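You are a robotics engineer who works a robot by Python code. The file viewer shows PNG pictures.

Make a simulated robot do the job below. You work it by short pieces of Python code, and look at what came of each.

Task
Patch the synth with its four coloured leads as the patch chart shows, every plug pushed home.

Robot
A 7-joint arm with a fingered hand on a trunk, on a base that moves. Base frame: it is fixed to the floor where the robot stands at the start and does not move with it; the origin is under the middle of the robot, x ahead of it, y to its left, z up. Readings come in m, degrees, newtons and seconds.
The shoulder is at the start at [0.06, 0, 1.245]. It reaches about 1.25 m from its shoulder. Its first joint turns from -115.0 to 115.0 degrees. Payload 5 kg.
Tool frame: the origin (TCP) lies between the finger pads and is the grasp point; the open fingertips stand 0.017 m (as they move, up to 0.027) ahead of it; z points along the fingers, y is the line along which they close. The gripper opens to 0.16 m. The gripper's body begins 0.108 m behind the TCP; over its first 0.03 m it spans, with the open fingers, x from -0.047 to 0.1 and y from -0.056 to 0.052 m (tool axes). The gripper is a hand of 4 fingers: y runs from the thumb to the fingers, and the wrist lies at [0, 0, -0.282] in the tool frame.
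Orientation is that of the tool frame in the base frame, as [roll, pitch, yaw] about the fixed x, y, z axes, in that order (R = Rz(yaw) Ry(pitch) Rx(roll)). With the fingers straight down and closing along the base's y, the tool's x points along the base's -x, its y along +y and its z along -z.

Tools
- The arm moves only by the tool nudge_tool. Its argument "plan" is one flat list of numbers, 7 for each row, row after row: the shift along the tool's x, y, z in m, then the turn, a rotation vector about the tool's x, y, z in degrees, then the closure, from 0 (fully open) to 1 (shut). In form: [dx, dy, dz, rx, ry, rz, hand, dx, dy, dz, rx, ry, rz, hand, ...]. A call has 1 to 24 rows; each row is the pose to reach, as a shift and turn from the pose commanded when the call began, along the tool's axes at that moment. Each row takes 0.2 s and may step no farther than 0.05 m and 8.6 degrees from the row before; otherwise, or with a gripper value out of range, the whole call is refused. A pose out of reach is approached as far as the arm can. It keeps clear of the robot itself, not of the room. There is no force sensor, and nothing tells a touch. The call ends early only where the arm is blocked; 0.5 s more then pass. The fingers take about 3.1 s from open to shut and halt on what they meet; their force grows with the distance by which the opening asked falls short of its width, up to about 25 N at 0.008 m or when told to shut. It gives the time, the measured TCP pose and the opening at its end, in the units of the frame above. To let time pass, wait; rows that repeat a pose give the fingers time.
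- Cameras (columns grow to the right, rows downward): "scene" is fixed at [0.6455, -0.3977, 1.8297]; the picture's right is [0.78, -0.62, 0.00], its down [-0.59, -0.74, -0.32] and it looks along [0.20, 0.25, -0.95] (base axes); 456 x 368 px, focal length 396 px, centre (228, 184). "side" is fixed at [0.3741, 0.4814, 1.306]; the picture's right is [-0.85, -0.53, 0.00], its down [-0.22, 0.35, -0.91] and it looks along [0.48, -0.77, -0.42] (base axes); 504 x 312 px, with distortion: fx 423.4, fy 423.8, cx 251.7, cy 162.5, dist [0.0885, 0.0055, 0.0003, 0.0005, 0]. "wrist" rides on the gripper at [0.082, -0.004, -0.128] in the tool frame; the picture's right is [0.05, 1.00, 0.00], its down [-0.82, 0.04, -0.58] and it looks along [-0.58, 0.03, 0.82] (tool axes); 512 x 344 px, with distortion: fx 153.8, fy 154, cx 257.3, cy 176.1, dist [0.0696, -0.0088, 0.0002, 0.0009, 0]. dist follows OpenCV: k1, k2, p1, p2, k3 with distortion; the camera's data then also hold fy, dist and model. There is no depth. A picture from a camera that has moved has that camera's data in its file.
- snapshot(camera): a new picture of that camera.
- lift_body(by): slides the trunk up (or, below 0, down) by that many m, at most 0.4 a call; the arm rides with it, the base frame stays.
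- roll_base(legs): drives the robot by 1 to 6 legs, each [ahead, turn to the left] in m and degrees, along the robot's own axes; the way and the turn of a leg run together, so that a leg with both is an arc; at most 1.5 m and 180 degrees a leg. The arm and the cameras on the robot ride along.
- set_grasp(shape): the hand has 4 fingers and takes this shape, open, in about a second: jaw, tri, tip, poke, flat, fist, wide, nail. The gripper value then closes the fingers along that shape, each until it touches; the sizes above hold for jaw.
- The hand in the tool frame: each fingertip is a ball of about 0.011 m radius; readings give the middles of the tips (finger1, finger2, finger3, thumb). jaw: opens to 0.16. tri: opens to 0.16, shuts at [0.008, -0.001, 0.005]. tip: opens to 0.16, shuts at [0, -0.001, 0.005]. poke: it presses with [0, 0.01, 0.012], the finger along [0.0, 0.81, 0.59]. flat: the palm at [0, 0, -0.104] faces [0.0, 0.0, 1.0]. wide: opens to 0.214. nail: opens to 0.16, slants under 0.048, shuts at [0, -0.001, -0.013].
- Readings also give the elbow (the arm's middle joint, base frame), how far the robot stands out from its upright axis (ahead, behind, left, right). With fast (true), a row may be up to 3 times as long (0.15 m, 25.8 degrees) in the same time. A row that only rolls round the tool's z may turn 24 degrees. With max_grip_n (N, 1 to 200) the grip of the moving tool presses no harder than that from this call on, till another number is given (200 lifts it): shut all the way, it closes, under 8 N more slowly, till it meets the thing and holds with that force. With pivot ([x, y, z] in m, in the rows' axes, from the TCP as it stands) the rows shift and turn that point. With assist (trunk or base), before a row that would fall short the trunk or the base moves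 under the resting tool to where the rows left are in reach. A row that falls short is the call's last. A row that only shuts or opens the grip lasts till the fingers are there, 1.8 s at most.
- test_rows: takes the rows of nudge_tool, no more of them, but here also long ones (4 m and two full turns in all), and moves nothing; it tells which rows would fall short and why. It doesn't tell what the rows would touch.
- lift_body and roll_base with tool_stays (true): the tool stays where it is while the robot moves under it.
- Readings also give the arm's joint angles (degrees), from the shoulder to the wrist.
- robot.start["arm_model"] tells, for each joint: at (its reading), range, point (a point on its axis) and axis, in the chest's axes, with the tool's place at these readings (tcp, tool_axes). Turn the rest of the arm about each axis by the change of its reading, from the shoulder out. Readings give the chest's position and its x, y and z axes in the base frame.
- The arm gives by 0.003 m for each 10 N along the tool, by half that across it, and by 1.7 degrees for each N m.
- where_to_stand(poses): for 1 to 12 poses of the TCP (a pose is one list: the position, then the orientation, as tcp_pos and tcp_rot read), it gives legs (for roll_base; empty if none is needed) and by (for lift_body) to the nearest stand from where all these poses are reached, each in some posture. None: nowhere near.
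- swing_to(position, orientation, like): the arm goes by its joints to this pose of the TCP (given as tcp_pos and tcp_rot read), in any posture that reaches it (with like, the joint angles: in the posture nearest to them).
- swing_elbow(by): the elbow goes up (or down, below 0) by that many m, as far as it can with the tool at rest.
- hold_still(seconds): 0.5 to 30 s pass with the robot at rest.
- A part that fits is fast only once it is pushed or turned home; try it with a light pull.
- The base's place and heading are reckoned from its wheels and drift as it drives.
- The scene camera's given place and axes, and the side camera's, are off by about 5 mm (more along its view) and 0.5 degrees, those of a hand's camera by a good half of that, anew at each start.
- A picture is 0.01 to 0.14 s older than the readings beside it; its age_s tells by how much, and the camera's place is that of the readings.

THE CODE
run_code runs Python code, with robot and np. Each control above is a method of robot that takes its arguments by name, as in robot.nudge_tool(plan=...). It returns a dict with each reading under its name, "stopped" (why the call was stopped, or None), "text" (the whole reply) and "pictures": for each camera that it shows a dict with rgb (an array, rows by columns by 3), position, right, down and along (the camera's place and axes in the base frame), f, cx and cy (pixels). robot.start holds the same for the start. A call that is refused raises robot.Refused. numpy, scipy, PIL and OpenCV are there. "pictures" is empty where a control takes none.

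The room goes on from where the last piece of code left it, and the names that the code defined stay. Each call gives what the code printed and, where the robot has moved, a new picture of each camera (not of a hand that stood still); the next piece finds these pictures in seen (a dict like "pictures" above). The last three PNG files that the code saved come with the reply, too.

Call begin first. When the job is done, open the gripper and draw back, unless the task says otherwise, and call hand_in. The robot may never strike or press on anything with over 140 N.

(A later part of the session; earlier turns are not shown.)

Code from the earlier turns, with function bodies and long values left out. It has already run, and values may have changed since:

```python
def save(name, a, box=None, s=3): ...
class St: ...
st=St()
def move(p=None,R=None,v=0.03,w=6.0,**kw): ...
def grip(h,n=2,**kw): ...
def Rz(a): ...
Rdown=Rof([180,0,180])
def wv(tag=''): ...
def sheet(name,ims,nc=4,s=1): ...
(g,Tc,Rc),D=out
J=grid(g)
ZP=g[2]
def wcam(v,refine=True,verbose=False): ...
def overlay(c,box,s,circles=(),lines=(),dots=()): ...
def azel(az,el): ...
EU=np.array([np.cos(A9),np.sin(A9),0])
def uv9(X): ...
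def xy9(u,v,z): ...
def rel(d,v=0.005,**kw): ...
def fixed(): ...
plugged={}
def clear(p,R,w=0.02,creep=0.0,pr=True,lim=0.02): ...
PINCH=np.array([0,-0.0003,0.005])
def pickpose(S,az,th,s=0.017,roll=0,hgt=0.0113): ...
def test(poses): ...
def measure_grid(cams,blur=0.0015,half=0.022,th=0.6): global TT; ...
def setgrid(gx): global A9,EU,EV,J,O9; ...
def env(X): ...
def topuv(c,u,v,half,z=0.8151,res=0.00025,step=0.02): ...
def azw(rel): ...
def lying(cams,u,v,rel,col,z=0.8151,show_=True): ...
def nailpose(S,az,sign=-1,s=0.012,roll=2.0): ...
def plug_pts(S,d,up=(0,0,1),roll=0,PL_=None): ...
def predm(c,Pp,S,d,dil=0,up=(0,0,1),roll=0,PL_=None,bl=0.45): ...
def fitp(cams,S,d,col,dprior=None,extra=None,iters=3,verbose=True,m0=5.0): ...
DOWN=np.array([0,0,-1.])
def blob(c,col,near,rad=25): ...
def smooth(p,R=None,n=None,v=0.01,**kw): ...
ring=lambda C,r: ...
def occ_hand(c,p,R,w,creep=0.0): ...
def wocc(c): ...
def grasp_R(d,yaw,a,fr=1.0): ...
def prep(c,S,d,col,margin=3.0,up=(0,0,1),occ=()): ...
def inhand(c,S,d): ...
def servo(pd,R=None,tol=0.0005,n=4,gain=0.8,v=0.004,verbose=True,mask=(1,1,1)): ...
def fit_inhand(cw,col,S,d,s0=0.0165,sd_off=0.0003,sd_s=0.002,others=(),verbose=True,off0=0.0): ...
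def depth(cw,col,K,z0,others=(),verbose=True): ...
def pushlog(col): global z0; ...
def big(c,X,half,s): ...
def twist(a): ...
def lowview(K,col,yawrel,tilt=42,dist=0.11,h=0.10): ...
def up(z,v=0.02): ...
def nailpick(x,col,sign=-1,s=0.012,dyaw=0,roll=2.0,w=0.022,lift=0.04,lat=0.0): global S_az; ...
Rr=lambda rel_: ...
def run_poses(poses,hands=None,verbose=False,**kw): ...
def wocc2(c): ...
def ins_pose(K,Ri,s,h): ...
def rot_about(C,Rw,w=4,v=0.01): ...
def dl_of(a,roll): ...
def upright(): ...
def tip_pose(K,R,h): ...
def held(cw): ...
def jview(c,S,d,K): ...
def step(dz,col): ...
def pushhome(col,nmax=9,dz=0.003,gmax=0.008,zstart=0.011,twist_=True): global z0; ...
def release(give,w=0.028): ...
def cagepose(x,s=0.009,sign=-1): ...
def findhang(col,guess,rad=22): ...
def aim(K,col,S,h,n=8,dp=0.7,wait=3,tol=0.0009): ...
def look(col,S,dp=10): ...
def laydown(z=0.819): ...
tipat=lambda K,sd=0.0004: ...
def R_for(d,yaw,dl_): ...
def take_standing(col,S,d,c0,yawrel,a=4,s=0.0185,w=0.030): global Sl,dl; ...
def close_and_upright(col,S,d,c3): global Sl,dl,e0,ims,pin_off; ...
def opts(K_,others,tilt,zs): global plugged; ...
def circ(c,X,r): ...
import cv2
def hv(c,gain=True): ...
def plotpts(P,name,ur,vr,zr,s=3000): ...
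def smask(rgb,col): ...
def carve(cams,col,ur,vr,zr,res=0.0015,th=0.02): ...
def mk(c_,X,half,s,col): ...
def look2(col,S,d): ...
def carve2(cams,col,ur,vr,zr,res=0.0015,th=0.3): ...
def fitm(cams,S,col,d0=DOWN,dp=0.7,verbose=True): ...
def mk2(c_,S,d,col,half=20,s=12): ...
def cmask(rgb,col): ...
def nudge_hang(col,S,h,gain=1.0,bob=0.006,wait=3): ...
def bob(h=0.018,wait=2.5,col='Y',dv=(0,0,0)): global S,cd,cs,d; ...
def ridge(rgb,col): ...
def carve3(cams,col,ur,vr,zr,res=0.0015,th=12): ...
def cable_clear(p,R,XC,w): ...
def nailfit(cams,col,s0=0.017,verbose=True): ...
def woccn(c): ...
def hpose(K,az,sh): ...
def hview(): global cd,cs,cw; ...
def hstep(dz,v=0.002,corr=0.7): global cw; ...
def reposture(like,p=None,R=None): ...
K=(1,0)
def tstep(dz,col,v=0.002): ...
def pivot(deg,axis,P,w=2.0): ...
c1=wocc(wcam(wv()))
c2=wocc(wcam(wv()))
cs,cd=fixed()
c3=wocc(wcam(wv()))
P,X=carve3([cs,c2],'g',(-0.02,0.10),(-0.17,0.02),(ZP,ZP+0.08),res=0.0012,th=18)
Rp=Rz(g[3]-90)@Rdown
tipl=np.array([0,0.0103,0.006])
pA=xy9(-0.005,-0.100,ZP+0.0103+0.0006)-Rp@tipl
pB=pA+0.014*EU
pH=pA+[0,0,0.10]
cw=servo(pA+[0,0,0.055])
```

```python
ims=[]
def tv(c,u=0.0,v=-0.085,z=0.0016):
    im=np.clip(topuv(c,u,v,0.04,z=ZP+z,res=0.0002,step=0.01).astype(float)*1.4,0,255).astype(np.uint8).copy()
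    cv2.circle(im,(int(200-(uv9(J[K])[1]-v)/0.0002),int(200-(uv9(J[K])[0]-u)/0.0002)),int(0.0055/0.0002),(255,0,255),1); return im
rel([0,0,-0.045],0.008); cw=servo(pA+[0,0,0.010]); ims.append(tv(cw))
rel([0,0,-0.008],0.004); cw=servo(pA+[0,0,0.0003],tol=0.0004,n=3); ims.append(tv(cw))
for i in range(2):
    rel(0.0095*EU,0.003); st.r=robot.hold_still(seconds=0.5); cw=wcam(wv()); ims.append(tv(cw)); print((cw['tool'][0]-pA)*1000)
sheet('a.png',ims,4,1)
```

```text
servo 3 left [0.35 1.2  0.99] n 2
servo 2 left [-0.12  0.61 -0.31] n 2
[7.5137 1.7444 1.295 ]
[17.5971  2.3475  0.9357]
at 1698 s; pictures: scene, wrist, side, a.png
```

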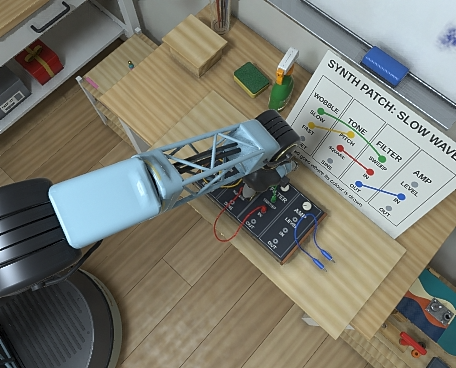

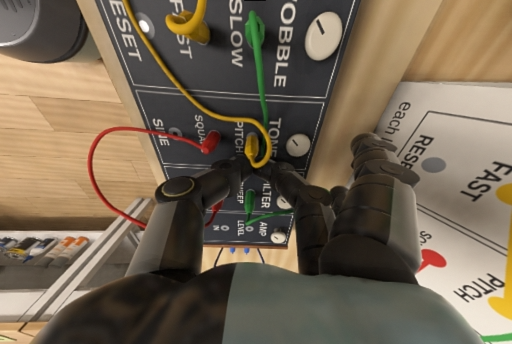

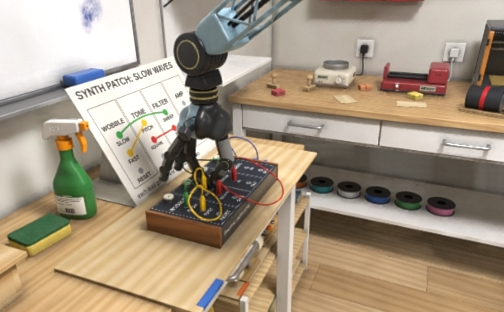

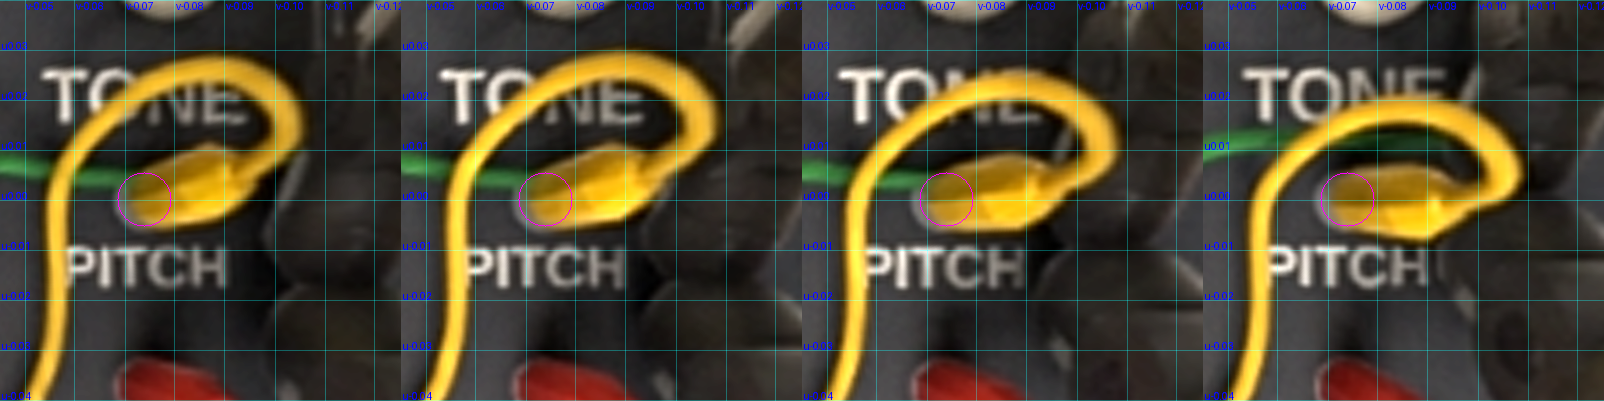

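```python
ims=[]
rel(0.003*EU,0.003); st.r=robot.hold_still(seconds=1.0); cw=wcam(wv()); ims.append(tv(cw))
rel(-0.010*EU+[0,0,0.001],0.0015); st.r=robot.hold_still(seconds=0.5); cw=wcam(wv()); ims.append(tv(cw))
rel(-0.008*EU+[0,0,0.006],0.003); rel([0,0,0.06],0.008); st.r=robot.hold_still(seconds=1.0); cw=wcam(wv()); ims.append(tv(cw))
sheet('a.png',ims,3,1.3)
```

```text
at 1706 s; pictures: scene, wrist, side, a.png
```

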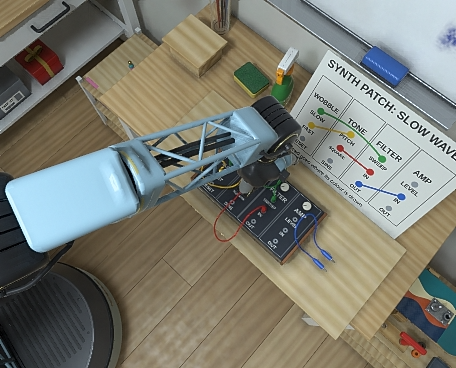

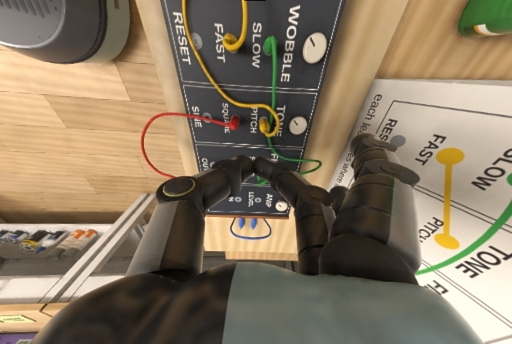

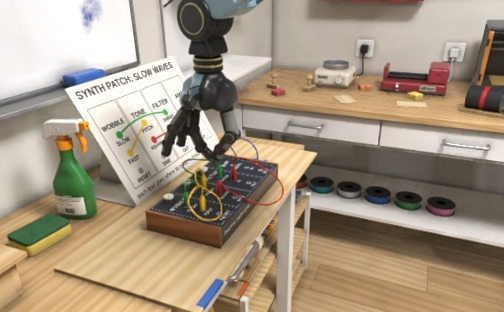

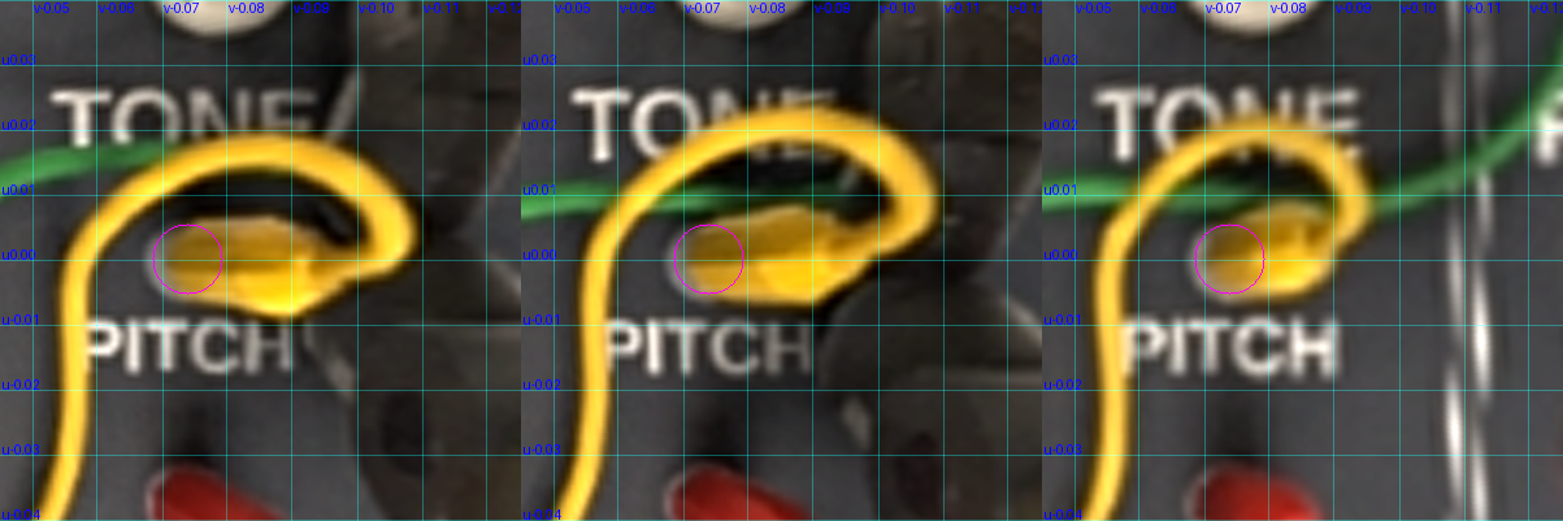

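```python
del plugged[(1,0)]
S,d=depth(c2,'y',K,0.007); print('shoulder',(S[2]-ZP)*1000)
S,d=depth(cd,'y',K,0.007,others=[c1,c2]); print('shoulder',(S[2]-ZP)*1000)
for yaw in (20,30,40):
    Ri=R_for(DOWN,g[3]+yaw,dl_of(3,-4))
    for sh,w,cr in((0.007,0.028,0),(0,0.008,1)):
        p=J[K]+[0,0,sh+0.0185]-Ri@(PINCH+[0,0.0005,0]); print(yaw,sh,end=' '); clear(p,Ri,w,cr)
Ri=R_for(DOWN,g[3]+30,dl_of(3,-4)); p=J[K]+[0,0,0.007+0.0185]-Ri@(PINCH+[0,0.0005,0])
rel([0,0,0.03],0.015); grip(1-0.028/0.16,2,max_grip_n=200)
move(p+[0,0,0.075],Rr(-30),v=0.02); move(p+[0,0,0.075],Ri,v=0.02); move(p+[0,0,0.04],Ri,v=0.01); cw=servo(p+[0,0,0.04])
save('a.png',cw['rgb'],(160,60,420,260),4); save('b.png',tv(cw),None,1.5)
```

```text
shoulder 5.655401071858801
shoulder 5.587853820014699
20 0.007 {'thumbtip': (12.3, 'synth'), 'fingtip': (15.9, 'synth'), 'thumb': (13.7, 'plugs')}
20 0 {'thumbtip': (6.0, 'synth'), 'fingtip': (8.2, 'synth'), 'thumb': (15.0, 'plugs'), 'fing': (18.8, 'plugs'), 'idle1': (4.6, 'plugs'), 'idle3': (3.3, 'plugs')}
30 0.007 {'thumbtip': (12.3, 'synth'), 'fingtip': (14.6, 'plugs'), 'thumb': (19.6, 'plugs'), 'fing': (19.3, 'plugs')}
30 0 {'thumbtip': (6.0, 'synth'), 'fingtip': (8.2, 'synth'), 'thumb': (18.3, 'knob'), 'fing': (14.0, 'plugs'), 'idle1': (14.2, 'synth'), 'idle3': (6.8, 'plugs')}
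40 0.007 {'thumbtip': (9.2, 'knob'), 'fingtip': (10.4, 'plugs'), 'fing': (13.8, 'plugs')}
40 0 {'thumbtip': (6.0, 'synth'), 'fingtip': (8.2, 'synth'), 'thumb': (14.1, 'knob'), 'fing': (9.0, 'plugs'), 'idle1': (14.2, 'synth'), 'idle3': (-2.8, 'plugs')}
servo 2 left [ 0.39  0.24 -0.14] n 2
at 1717 s; pictures: scene, wrist, side, a.png, b.png
```

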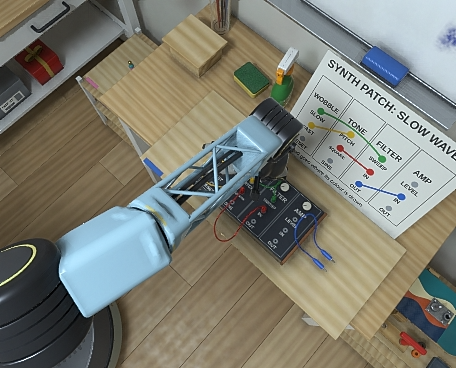

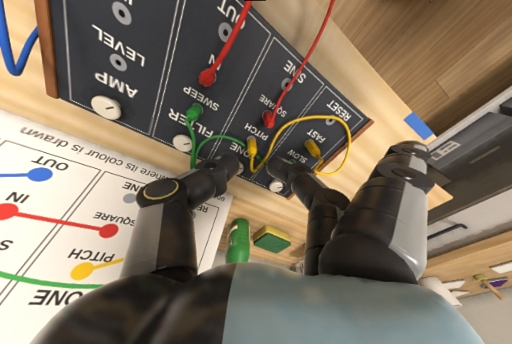

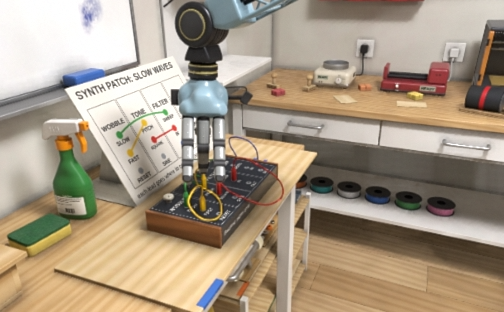

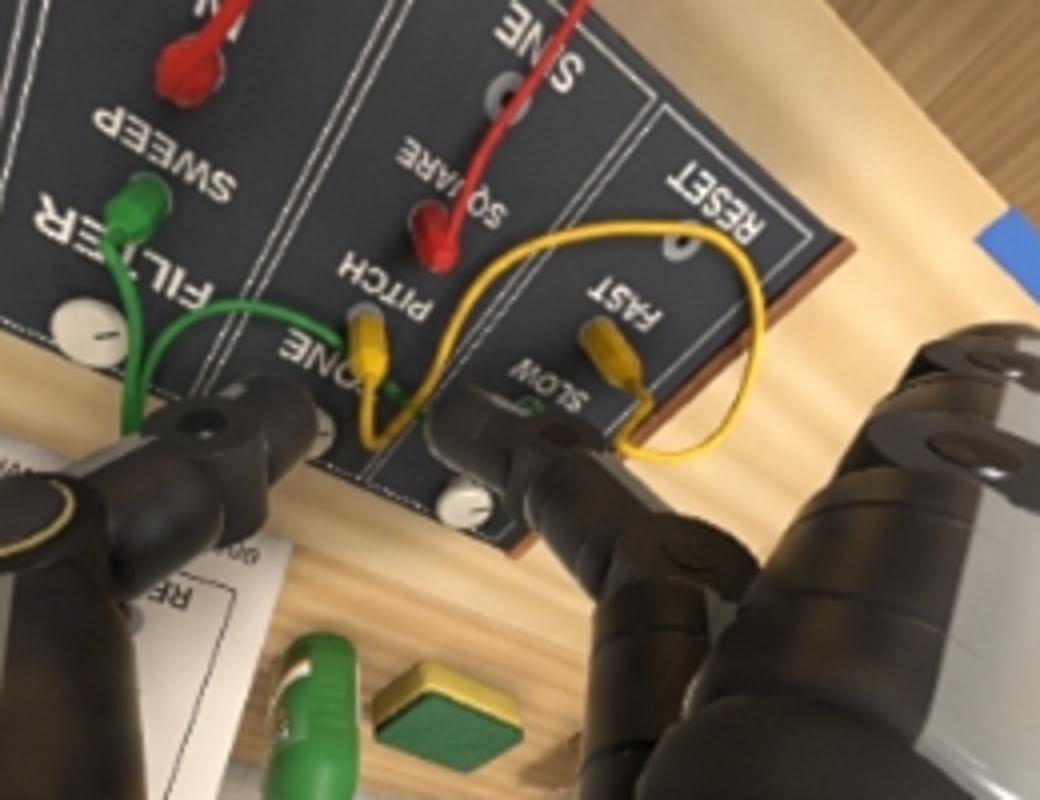

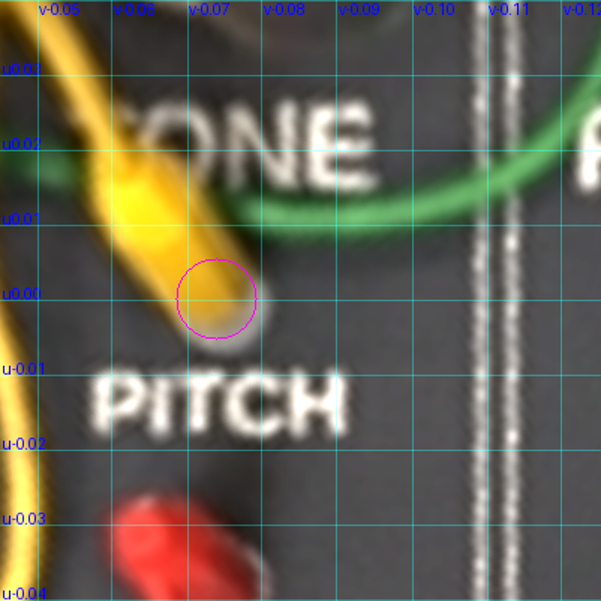

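```python
p=J[K]+[0,0,0.0056+0.0185]-Ri@(PINCH+[0,0.0005,0])
ims=[]
for dz in (0.014,0.014,0.013):
    rel([0,0,-dz],0.005); st.r=robot.hold_still(seconds=0.5); cw=wcam(wv()); ims.append(np.clip(overlay(cw,(205,110,315,200),6)*1.3,0,255).astype(np.uint8))
cw=servo(p); ims.append(np.clip(overlay(cw,(205,110,315,200),6)*1.3,0,255).astype(np.uint8))
sheet('a.png',ims,2,1)
```

```text
servo 1 left [ 0.03  0.06 -0.14] n 1
at 1723 s; pictures: scene, wrist, side, a.png
```

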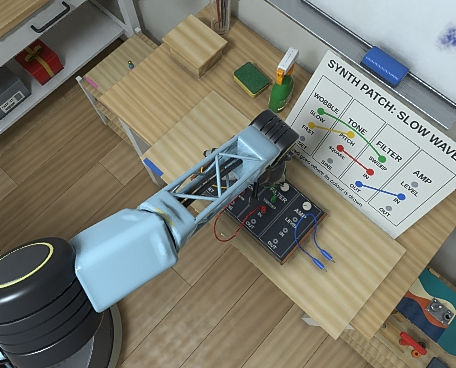

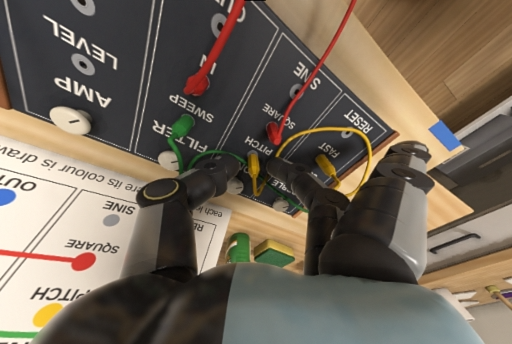

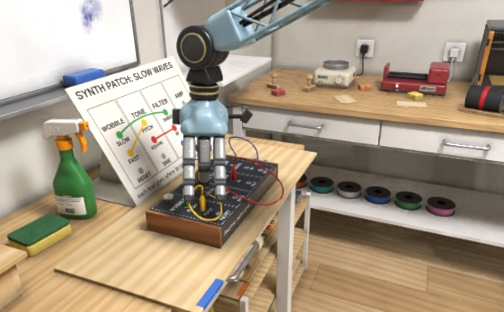

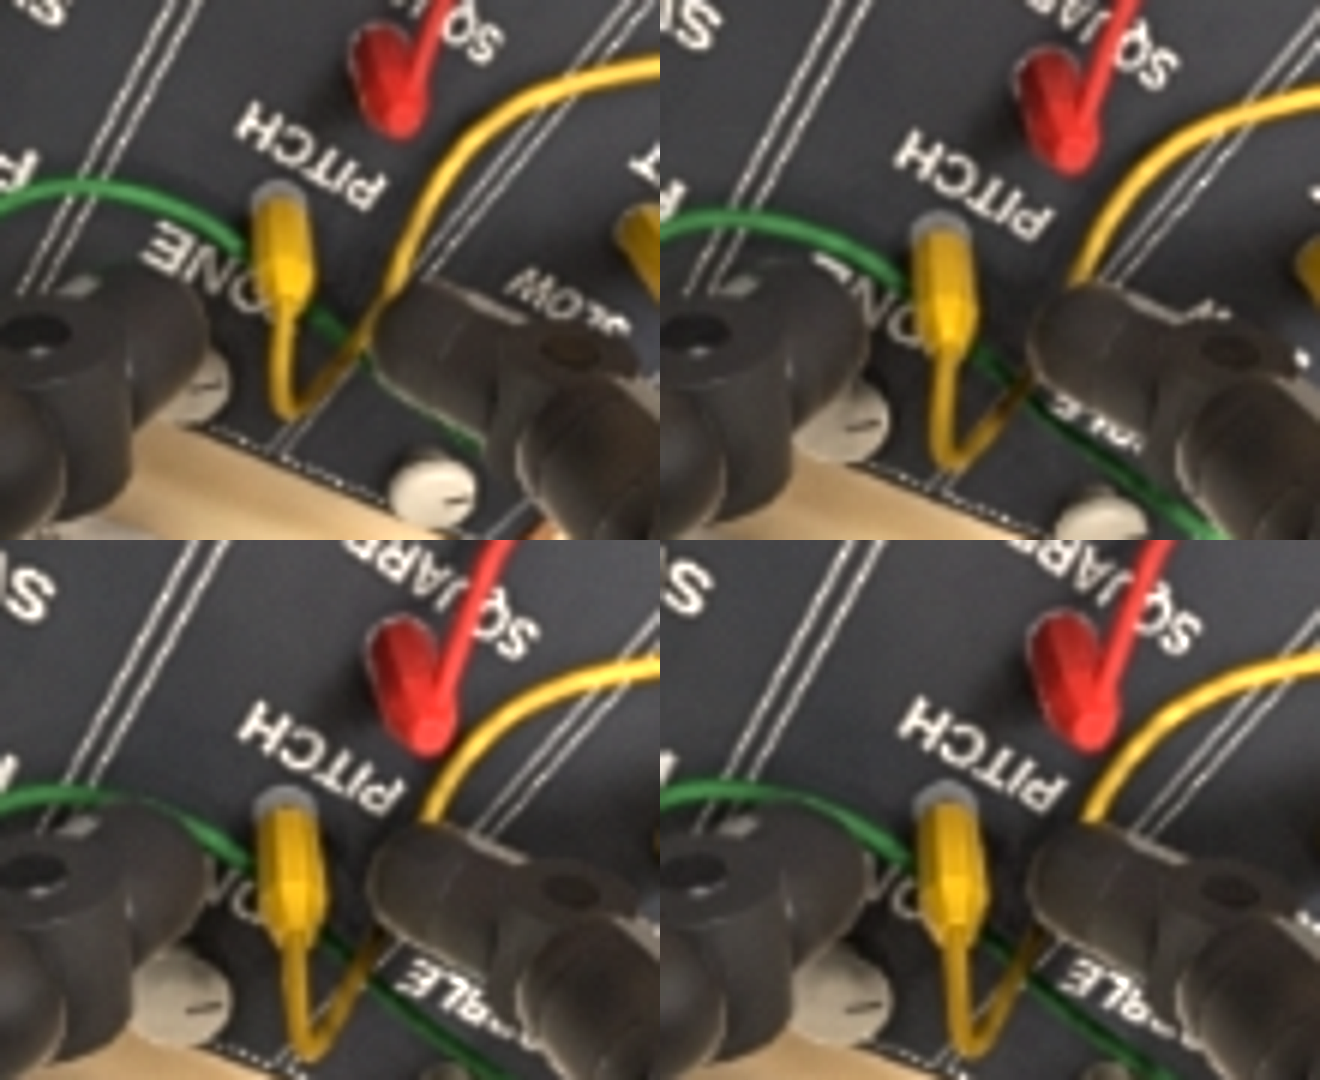

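```python
e0=cw['tool'][0]-st.p
grip(1-0.016/0.16,1); grip(1.0,1,max_grip_n=7); print(st.r['gripper_width']); grip(1.0,2,max_grip_n=22); print(st.r['gripper_width'])
pin_off=-(st.R@[0,0.0005,0])*[1,1,0]; ims=[]
cw,give=pushhome('y',gmax=0.0075,zstart=0.0056,dz=0.0025)
sheet('a.png',ims,4,1)
```

```text
0.0073
0.007
give -0.5 pinch uvz [ 0.2 -0.3 23.7] shoulder 8.2 w 0.007 n 1
give 1.5 pinch uvz [ 0.8  0.1 23.2] shoulder 8.0 w 0.007 n 1
give 3.0 pinch uvz [ 0.2 -0.3 22.2] shoulder 6.6 w 0.007 n 1
give 3.9 pinch uvz [ 1.  -0.6 20.6] shoulder 6.1 w 0.0071 n 1
give 3.7 pinch uvz [ 0.7 -0.2 17.9] shoulder 2.3 w 0.0071 n 1
give 4.9 pinch uvz [ 0.7 -0.4 16.6] shoulder 1.3 w 0.0071 n 1
at 1735 s; pictures: scene, wrist, side, a.png
```

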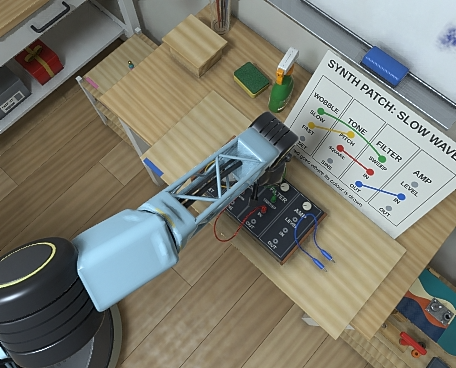

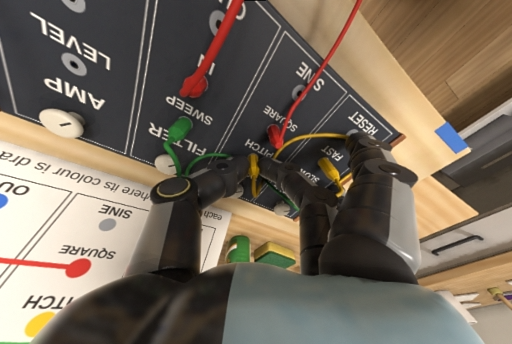

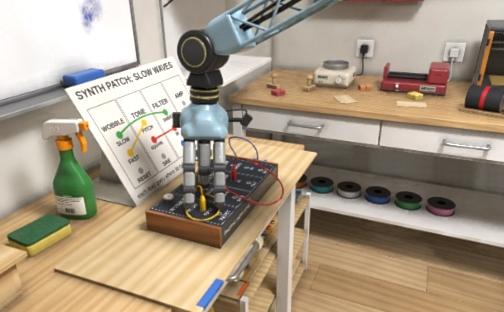

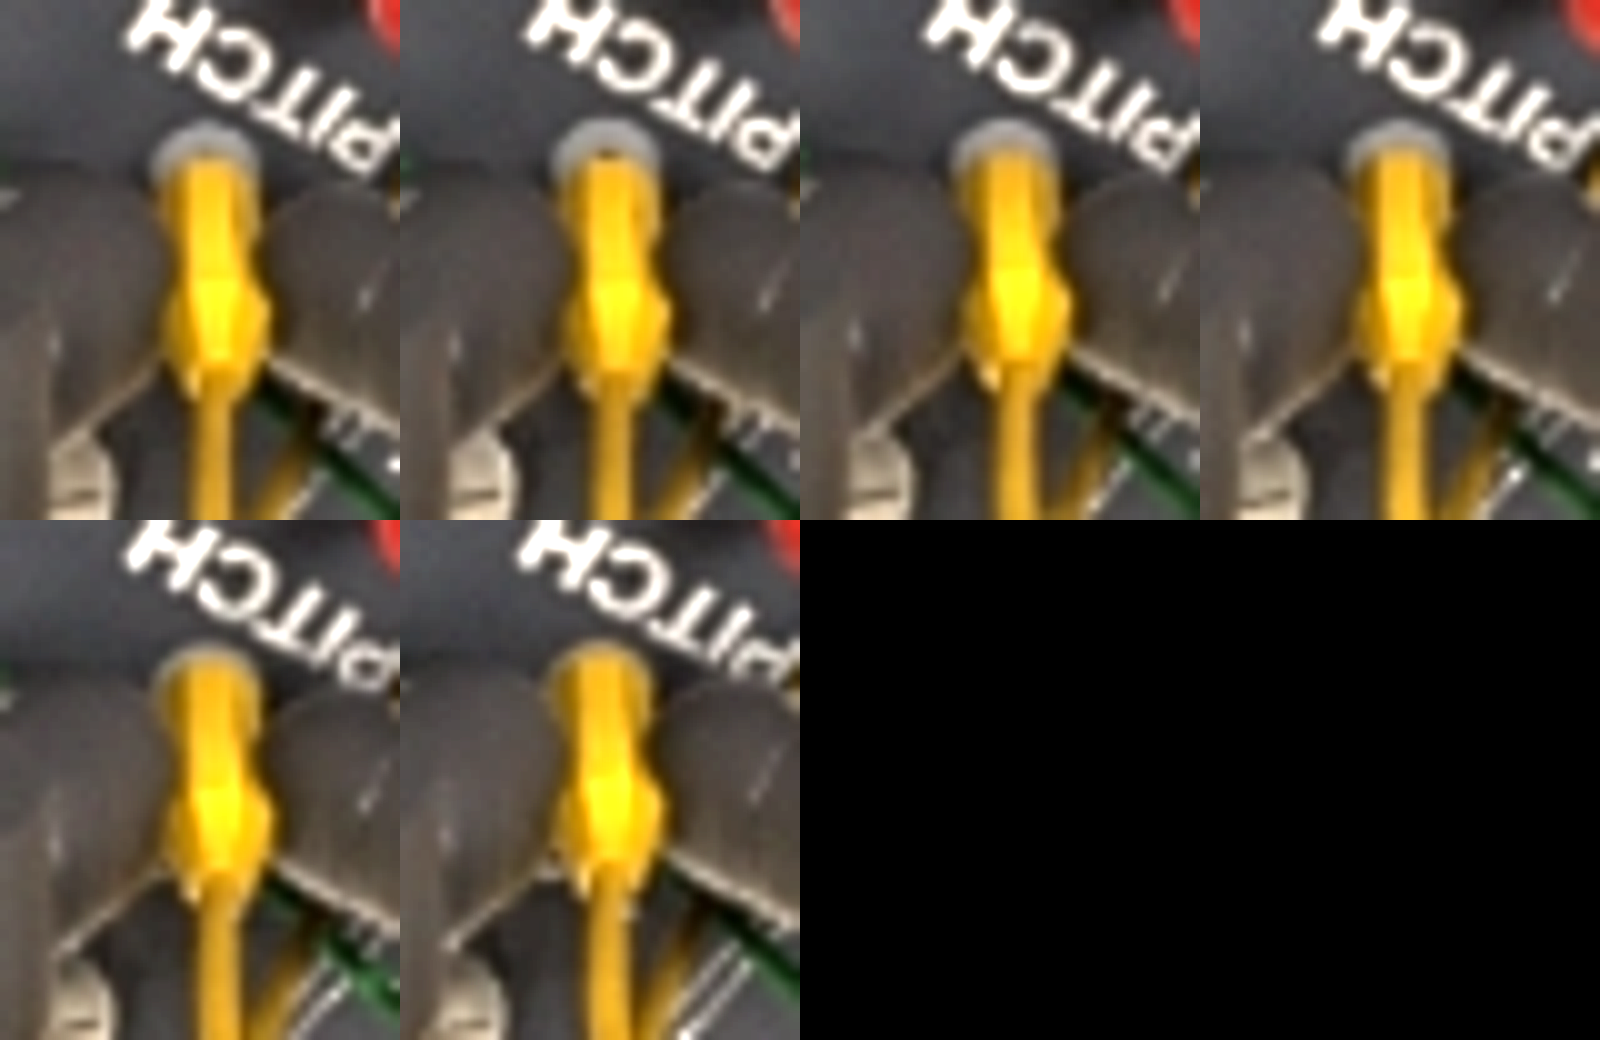

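```python
ims=[]
rel([0,0,-0.002],0.003); cw,give=pushhome('y',nmax=1,zstart=0.001)
sheet('a.png',ims,1,1)
```

```text
give 6.7 pinch uvz [ 0.6 -0.3 16.4] shoulder 1.3 w 0.0072 n 1
at 1736 s; pictures: scene, wrist, side, a.png
```

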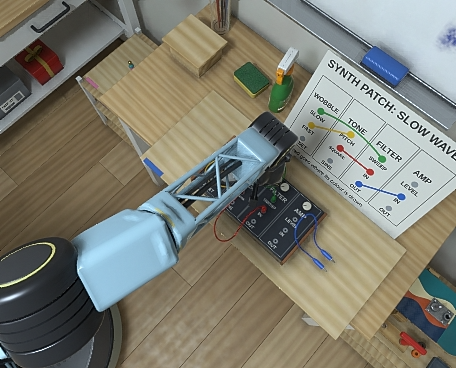

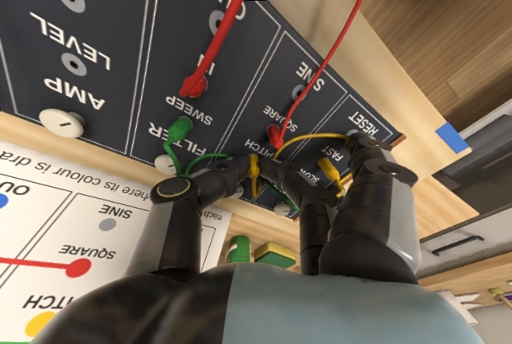

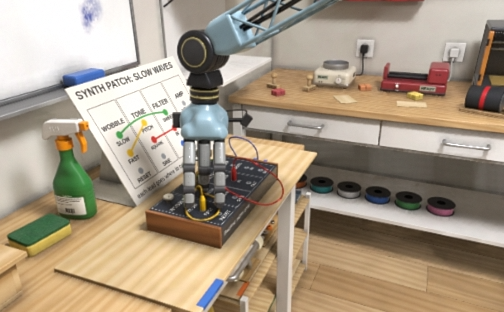

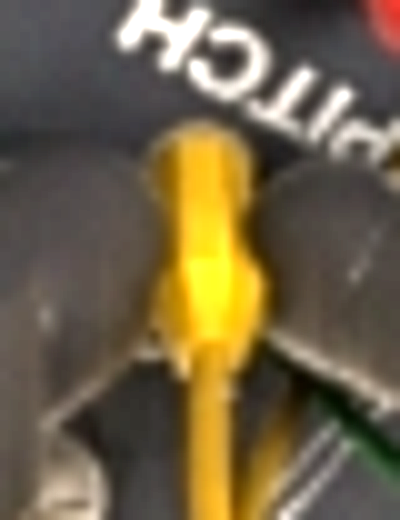

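```python
release(give); plugged[K]='y'
rel([0,0,0.03],0.005); cA=wocc(wcam(wv())); rel([0,0,0.06],0.01)
cw,S,d=lowview(K,'y',-12,tilt=40,dist=0.12,h=0.11)
save('a.png',np.concatenate([jview(cA,*depth(cA,'y',K,0.001),K),jview(cw,S,d,K)],1),None,1)
save('b.png',np.clip(cw['rgb']*1.3,0,255),(130,30,400,200),5)
```

```text
{}
(1, 0) shoulder over panel mm 0.7
at 1746 s; pictures: scene, wrist, side, a.png, b.png
```

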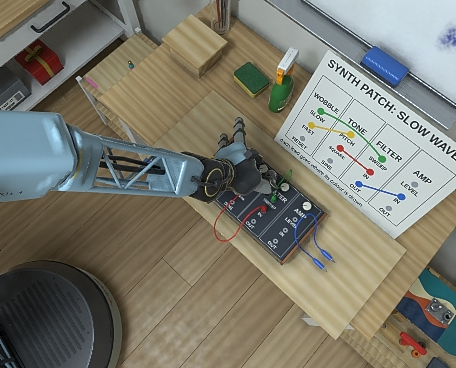

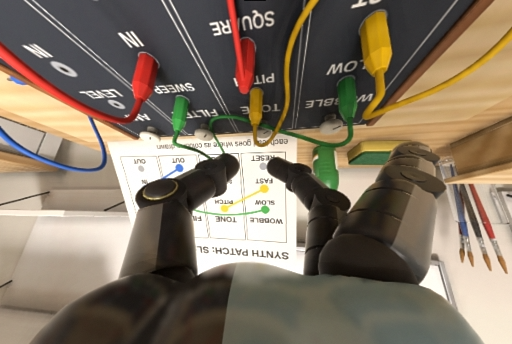

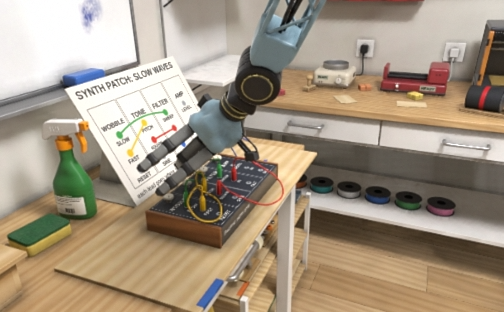

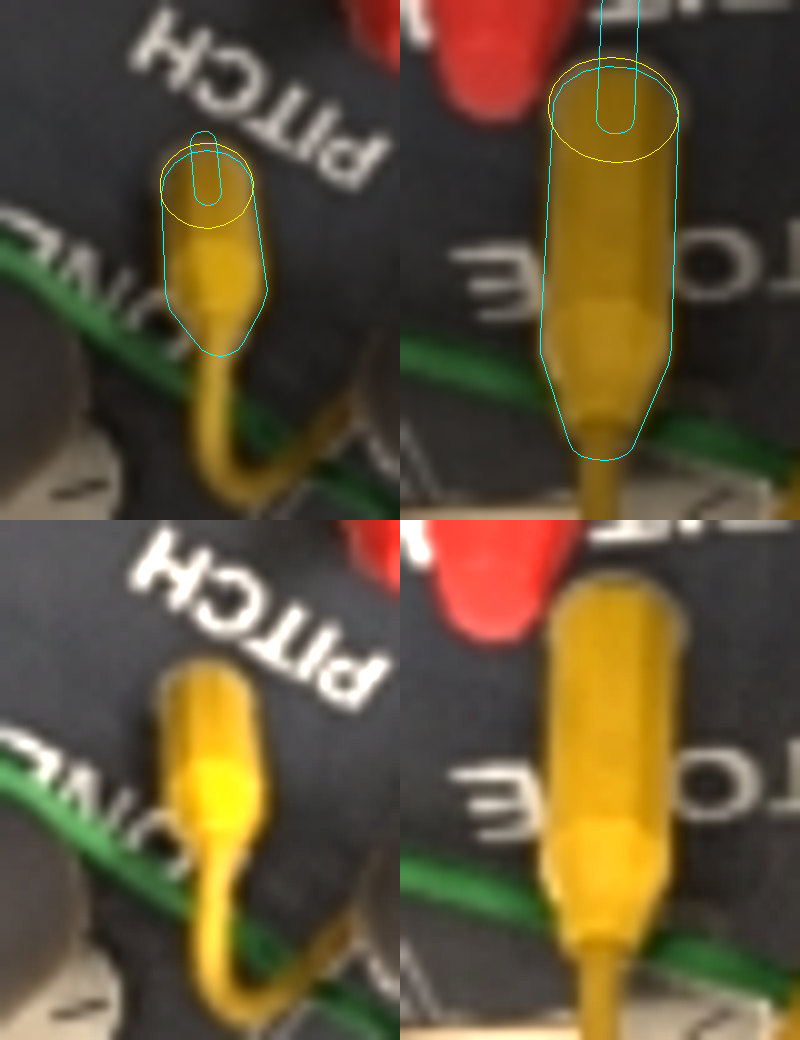

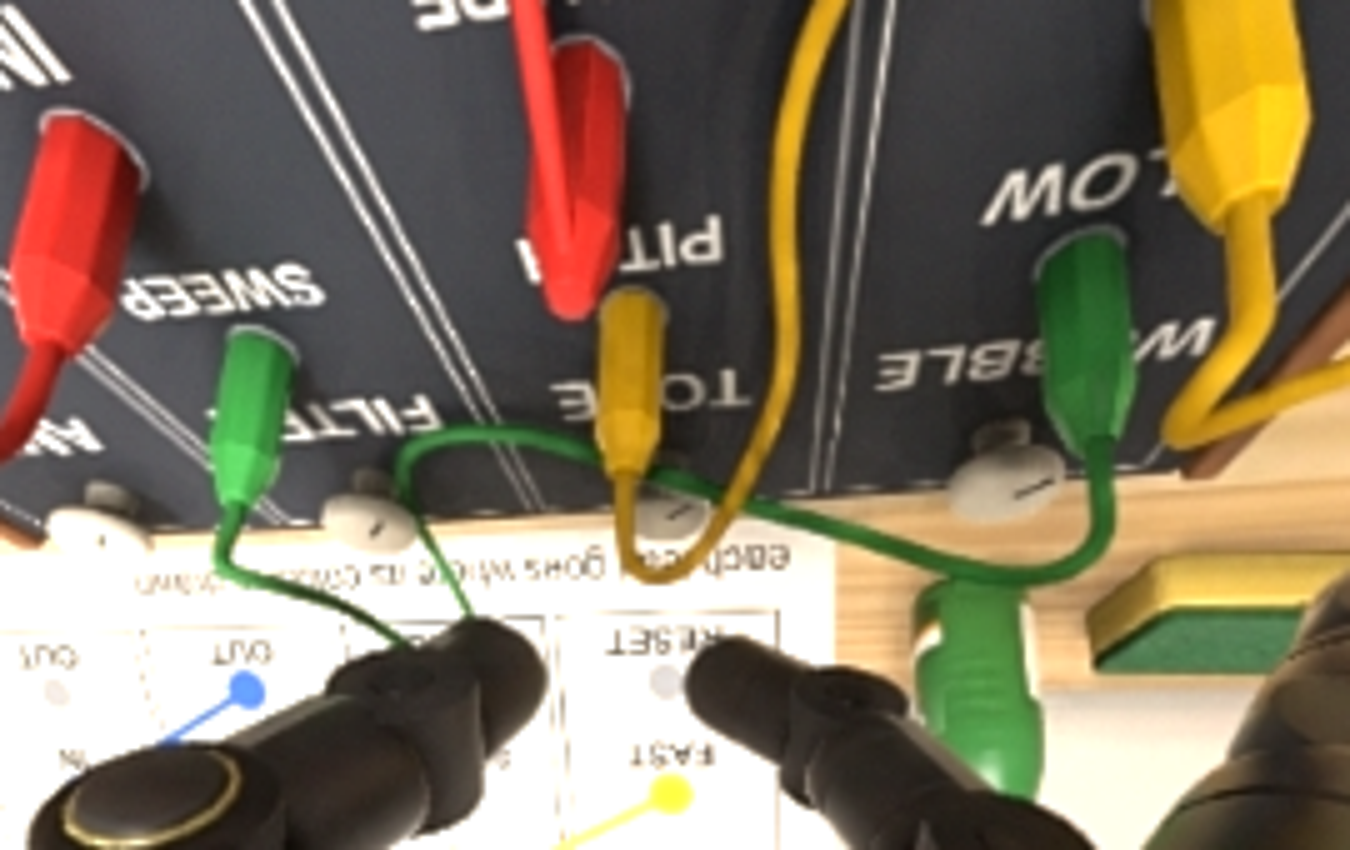

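```python
rel([0,0,0.10],0.02)
move(xy9(-0.06,-0.20,1.08),Rr(0),v=0.03)
cs,cd=fixed()
save('a.png',topuv(cs,-0.01,-0.33,0.16,res=0.0003),None,1)
```

```text
at 1750 s; pictures: scene, wrist, side, a.png
```

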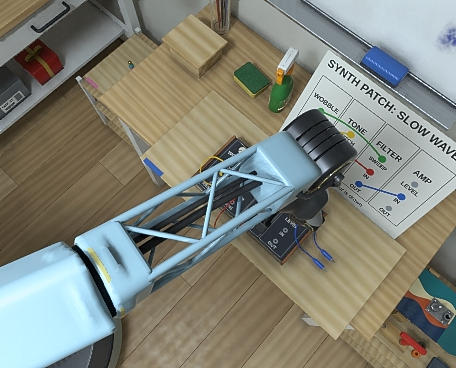

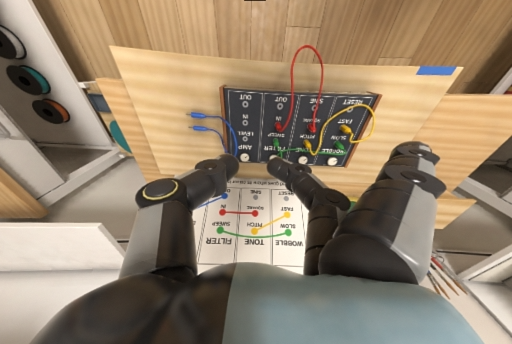

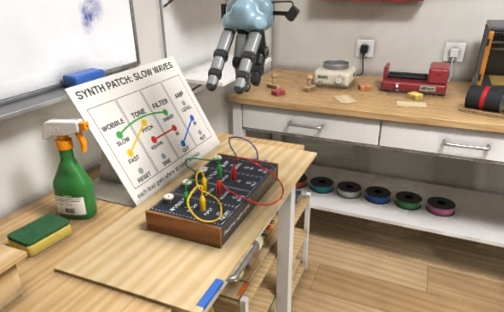

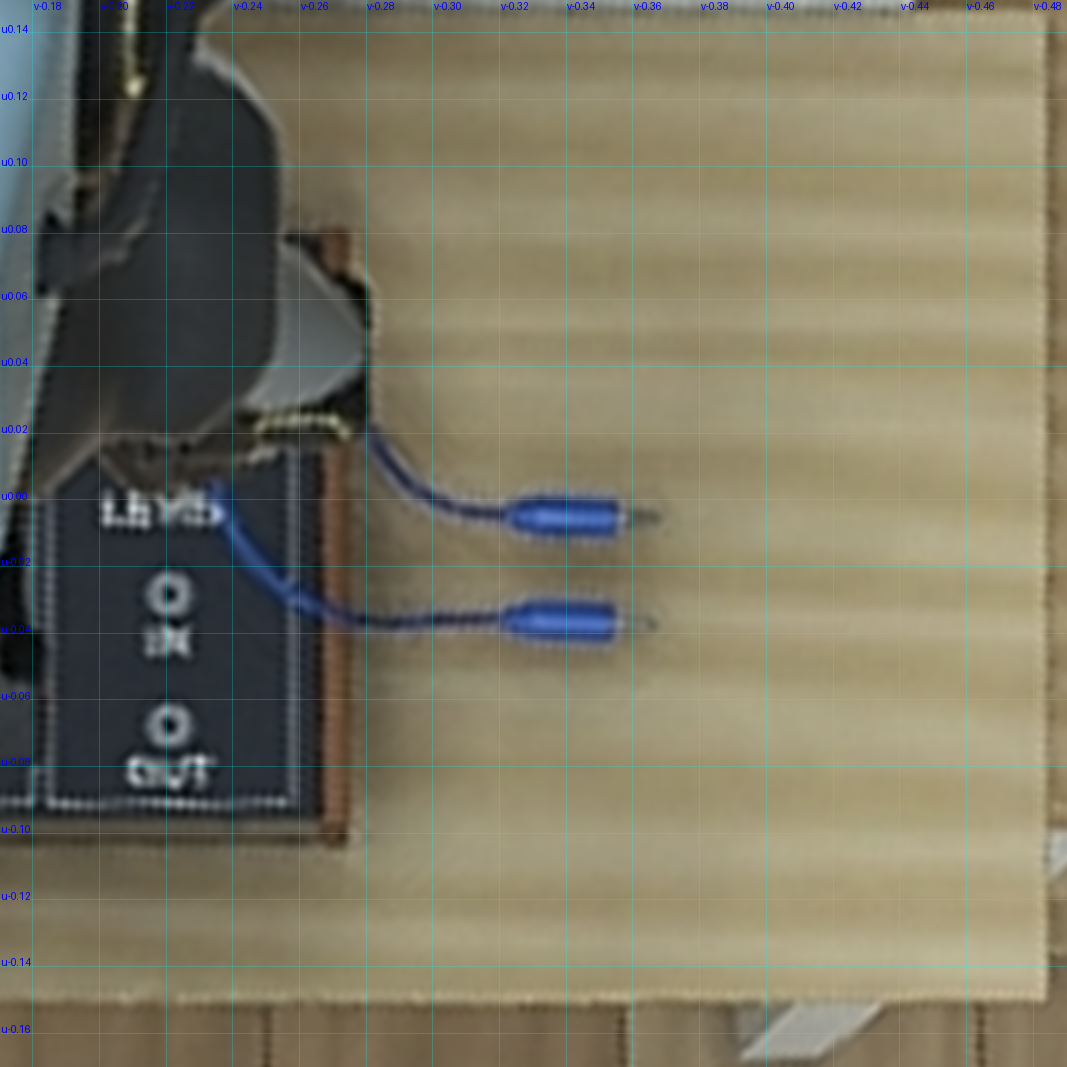

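```python
xA=lying([cs],-0.0055,-0.343,-90,'b'); xB=lying([cs],-0.037,-0.343,-90,'b')
Sl=np.array([-0.0175,-0.0028,-0.0035]); dl=np.array([-1.,0,0])
for KK,azs in (((2,2),(-15,-25,-35,-45)),((3,1),(20,30,45,60))):
    for az in azs:
        ph,Rh=hpose(KK,az,0.006); print(KK,az,end=' '); clear(ph,Rh,0.008,1.0)
        print('      open',end=' '); clear(ph,Rh,0.02,0.0)
move(xy9(-0.037,-0.345,1.05),Rr(-45),v=0.03); move(xy9(-0.037,-0.345,0.98),Rr(-90),v=0.02)
st.r=robot.hold_still(seconds=0.5); cw=wcam(wv()); cs,cd=fixed(); print(cw['n'],st.r['joint angles'])
save('a.png',np.concatenate([cmask(cw['rgb'],'b')[...,None].repeat(3,2)*255,cw['rgb']],1),None,1.5)
```

```text
b S [ 0.9391 -0.4495  0.8151] az,el,dil [-83.1013  -0.0006  -0.257 ] [] rms 0.103
   uv [-0.0054 -0.3542  0.8151] rel -91.58289142362375
b S [ 0.9078 -0.4532  0.8151] az,el,dil [-84.1231  -0.0017  -0.2708] [] rms 0.095
   uv [-0.0369 -0.3533  0.8151] rel -92.60473288811313
(2, 2) -15 {'thumbtip': (9.6, 'plugs'), 'fingtip': (13.2, 'synth'), 'thumb': (7.5, 'synth'), 'fing': (11.3, 'synth'), 'idle3': (-17.1, 'synth')}
      open {'thumbtip': (10.2, 'plugs'), 'fingtip': (13.2, 'synth'), 'thumb': (7.5, 'synth'), 'fing': (11.4, 'synth'), 'idle3': (2.7, 'synth')}
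(2, 2) -25 {'thumbtip': (7.4, 'plugs'), 'fingtip': (13.2, 'synth'), 'thumb': (7.5, 'synth'), 'fing': (11.6, 'synth'), 'idle3': (-5.8, 'synth')}
      open {'thumbtip': (6.7, 'plugs'), 'fingtip': (13.2, 'synth'), 'thumb': (7.5, 'synth'), 'fing': (11.6, 'synth')}
(2, 2) -35 {'thumbtip': (5.8, 'plugs'), 'fingtip': (13.2, 'synth'), 'thumb': (7.5, 'synth'), 'fing': (11.7, 'synth'), 'idle3': (9.7, 'synth'), 'body': (18.6, 'board')}
      open {'thumbtip': (3.4, 'plugs'), 'fingtip': (13.2, 'synth'), 'thumb': (7.5, 'synth'), 'fing': (12.0, 'synth'), 'body': (18.6, 'board')}
(2, 2) -45 {'thumbtip': (4.9, 'plugs'), 'fingtip': (13.2, 'synth'), 'thumb': (7.5, 'synth'), 'fing': (12.0, 'synth'), 'body': (9.6, 'synth')}
      open {'thumbtip': (0.8, 'plugs'), 'fingtip': (13.2, 'synth'), 'thumb': (6.3, 'plugs'), 'fing': (12.0, 'synth'), 'body': (9.6, 'synth')}
(3, 1) 20 {'thumbtip': (11.2, 'synth'), 'fingtip': (13.2, 'synth'), 'thumb': (7.5, 'synth'), 'fing': (9.2, 'synth'), 'idle3': (12.5, 'synth'), 'body': (5.7, 'board')}
      open {'thumbtip': (11.2, 'synth'), 'fingtip': (13.2, 'synth'), 'thumb': (7.5, 'synth'), 'fing': (9.4, 'synth'), 'idle3': (12.5, 'synth'), 'body': (5.7, 'board')}
(3, 1) 30 {'thumbtip': (11.2, 'synth'), 'fingtip': (13.2, 'synth'), 'thumb': (7.5, 'synth'), 'fing': (9.2, 'synth'), 'body': (1.4, 'board')}
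      open {'thumbtip': (11.2, 'synth'), 'fingtip': (13.2, 'synth'), 'thumb': (7.5, 'synth'), 'fing': (9.4, 'synth'), 'body': (1.4, 'board')}
(3, 1) 45 {'thumbtip': (11.2, 'synth'), 'fingtip': (13.2, 'synth'), 'thumb': (7.5, 'synth'), 'fing': (9.2, 'synth'), 'idle3': (4.6, 'synth'), 'body': (1.3, 'board')}
      open {'thumbtip': (11.2, 'synth'), 'fingtip': (13.2, 'synth'), 'thumb': (7.5, 'synth'), 'fing': (9.2, 'synth'), 'body': (1.3, 'board')}
(3, 1) 60 {'thumbtip': (11.2, 'synth'), 'fingtip': (13.2, 'synth'), 'thumb': (6.2, 'synth'), 'fing': (8.9, 'synth'), 'idle3': (-16.8, 'synth'), 'body': (1.3, 'board'), 'wrist': (13.0, 'board')}
      open {'thumbtip': (11.2, 'synth'), 'fingtip': (13.2, 'synth'), 'thumb': (6.9, 'synth'), 'fing': (9.0, 'synth'), 'idle3': (13.2, 'synth'), 'body': (1.3, 'board'), 'wrist': (13.0, 'board')}
2 [32.8, 78.2, 25.7, 25.0, -25.6, 79.3, -30.6]
at 1755 s; pictures: scene, wrist, side, a.png
```

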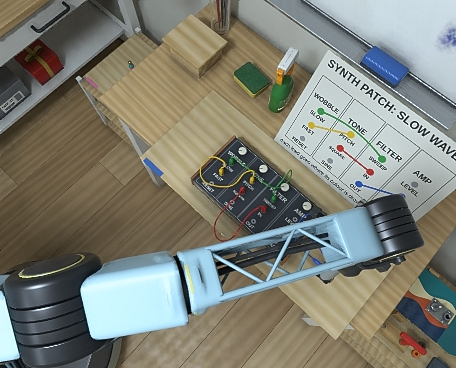

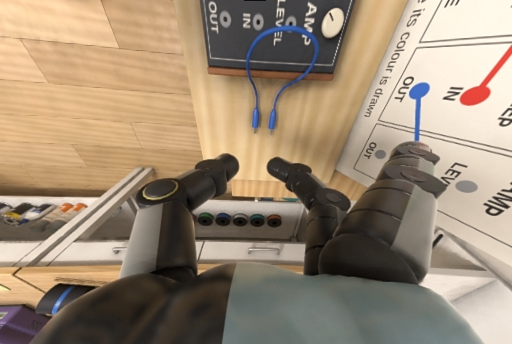

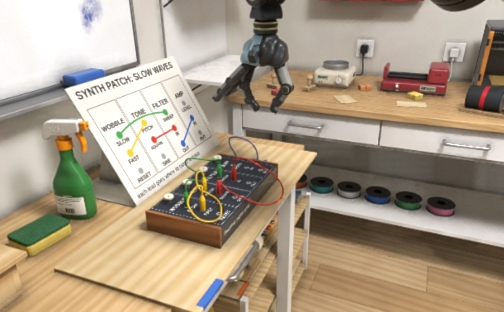

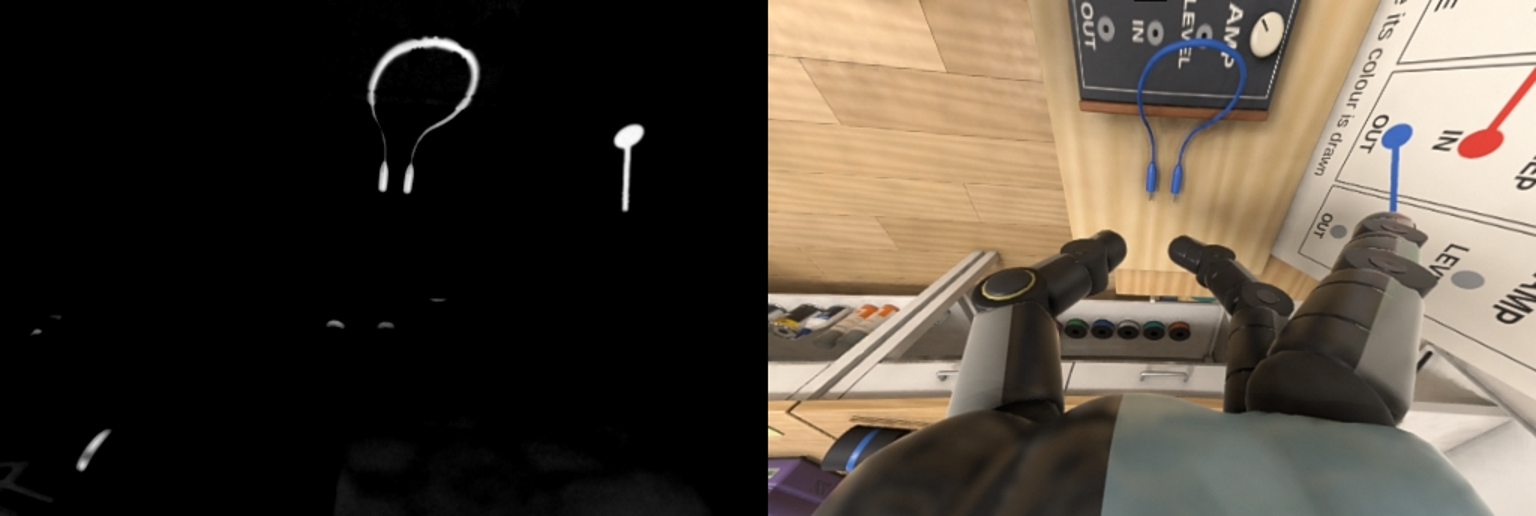

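```python
xB2=lying([cw],-0.037,-0.353,-90,'b')
p,R=cagepose(xB,0.010,-1); d_=azel(xB[3],0)
print(test([(p,R),(p+0.04*d_,R),(p+0.08*d_,R),(p+0.08*d_+[0,0,0.1],R)]))
print(st.r['trunk travel left (down, up)'],st.r['chest position'],st.r['robot x, y, heading'])
print([ (j['range']) for j in robot.start['arm_model']['joints']] if 'joints' in robot.start['arm_model'] else robot.start['arm_model'])
clear(p,R,0.004,1.0)
```

```text
b S [ 0.9079 -0.4531  0.8151] az,el,dil [-84.1259  -0.0013  -0.7258] [] rms 0.128
   uv [-0.0367 -0.3532  0.8151] rel -92.60748067601877
would fall short: row 2, 3, 4 (row 2: the arm is stretched; short by 0.039 m and 0.0 degrees; no clear posture reaches the last pose from here; it does with the base 0.2 m ahead and 0.0 to the left; it does with the tool turned by [-19.0, -23.0, 0.0] degrees about the base axes; with assist the robot looks for a place from which the rows are in reach)
fingertips at the last pose, as now bent (base frame): [[1.037, -0.48, 0.946], [0.94, -0.52, 0.925], [1.042, -0.54, 0.946], [0.889, -0.525, 0.927]]
[-0.6, 0.39] [0.0005, 0.0002, 1.2447] [0.0017, 0.0026, -0.1]
{'at': [60.43, 31.05, 23.72, 109.08, -17.57, 43.43, -116.84], 'range': [[-112.0, 112.0], [-18.0, 155.0], [-147.0, 147.0], [2.0, 147.0], [-164.0, 164.0], [-115.0, 115.0], [-172.0, 172.0]], 'point': [[0.0599, 0.0001, -0.0999], [0.0599, 0.0002, 0.0001], [0.098, -0.067, 0.1284], [0.2188, -0.2446, 0.4074], [0.3301, -0.3155, 0.3287], [0.5223, -0.4128, 0.1011], [0.5223, -0.4128, 0.0311]], 'axis': [[0.0001, -0.0001, -1.0], [0.8697, 0.4935, 0.0], [0.2545, -0.4484, 0.8568], [0.6261, 0.7517, 0.2074], [0.6134, -0.3105, -0.7261], [0.4516, 0.8922, -0.0001], [0.0, -0.0001, -1.0]], 'slides': [False, False, False, False, False, False, False], 'tcp': [0.5223, -0.4129, -0.1806], 'tool_axes':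 [[-1.0, 0.0, 0.0], [0.0, 1.0, -0.0001], [0.0, -0.0001, -1.0]]}
{'thumbtip': (4.8, 'board'), 'fingtip': (4.8, 'board'), 'fing': (17.6, 'board'), 'idle1': (6.8, 'board'), 'idle3': (6.8, 'board')}
at 1755 s; pictures: scene, wrist, side
```

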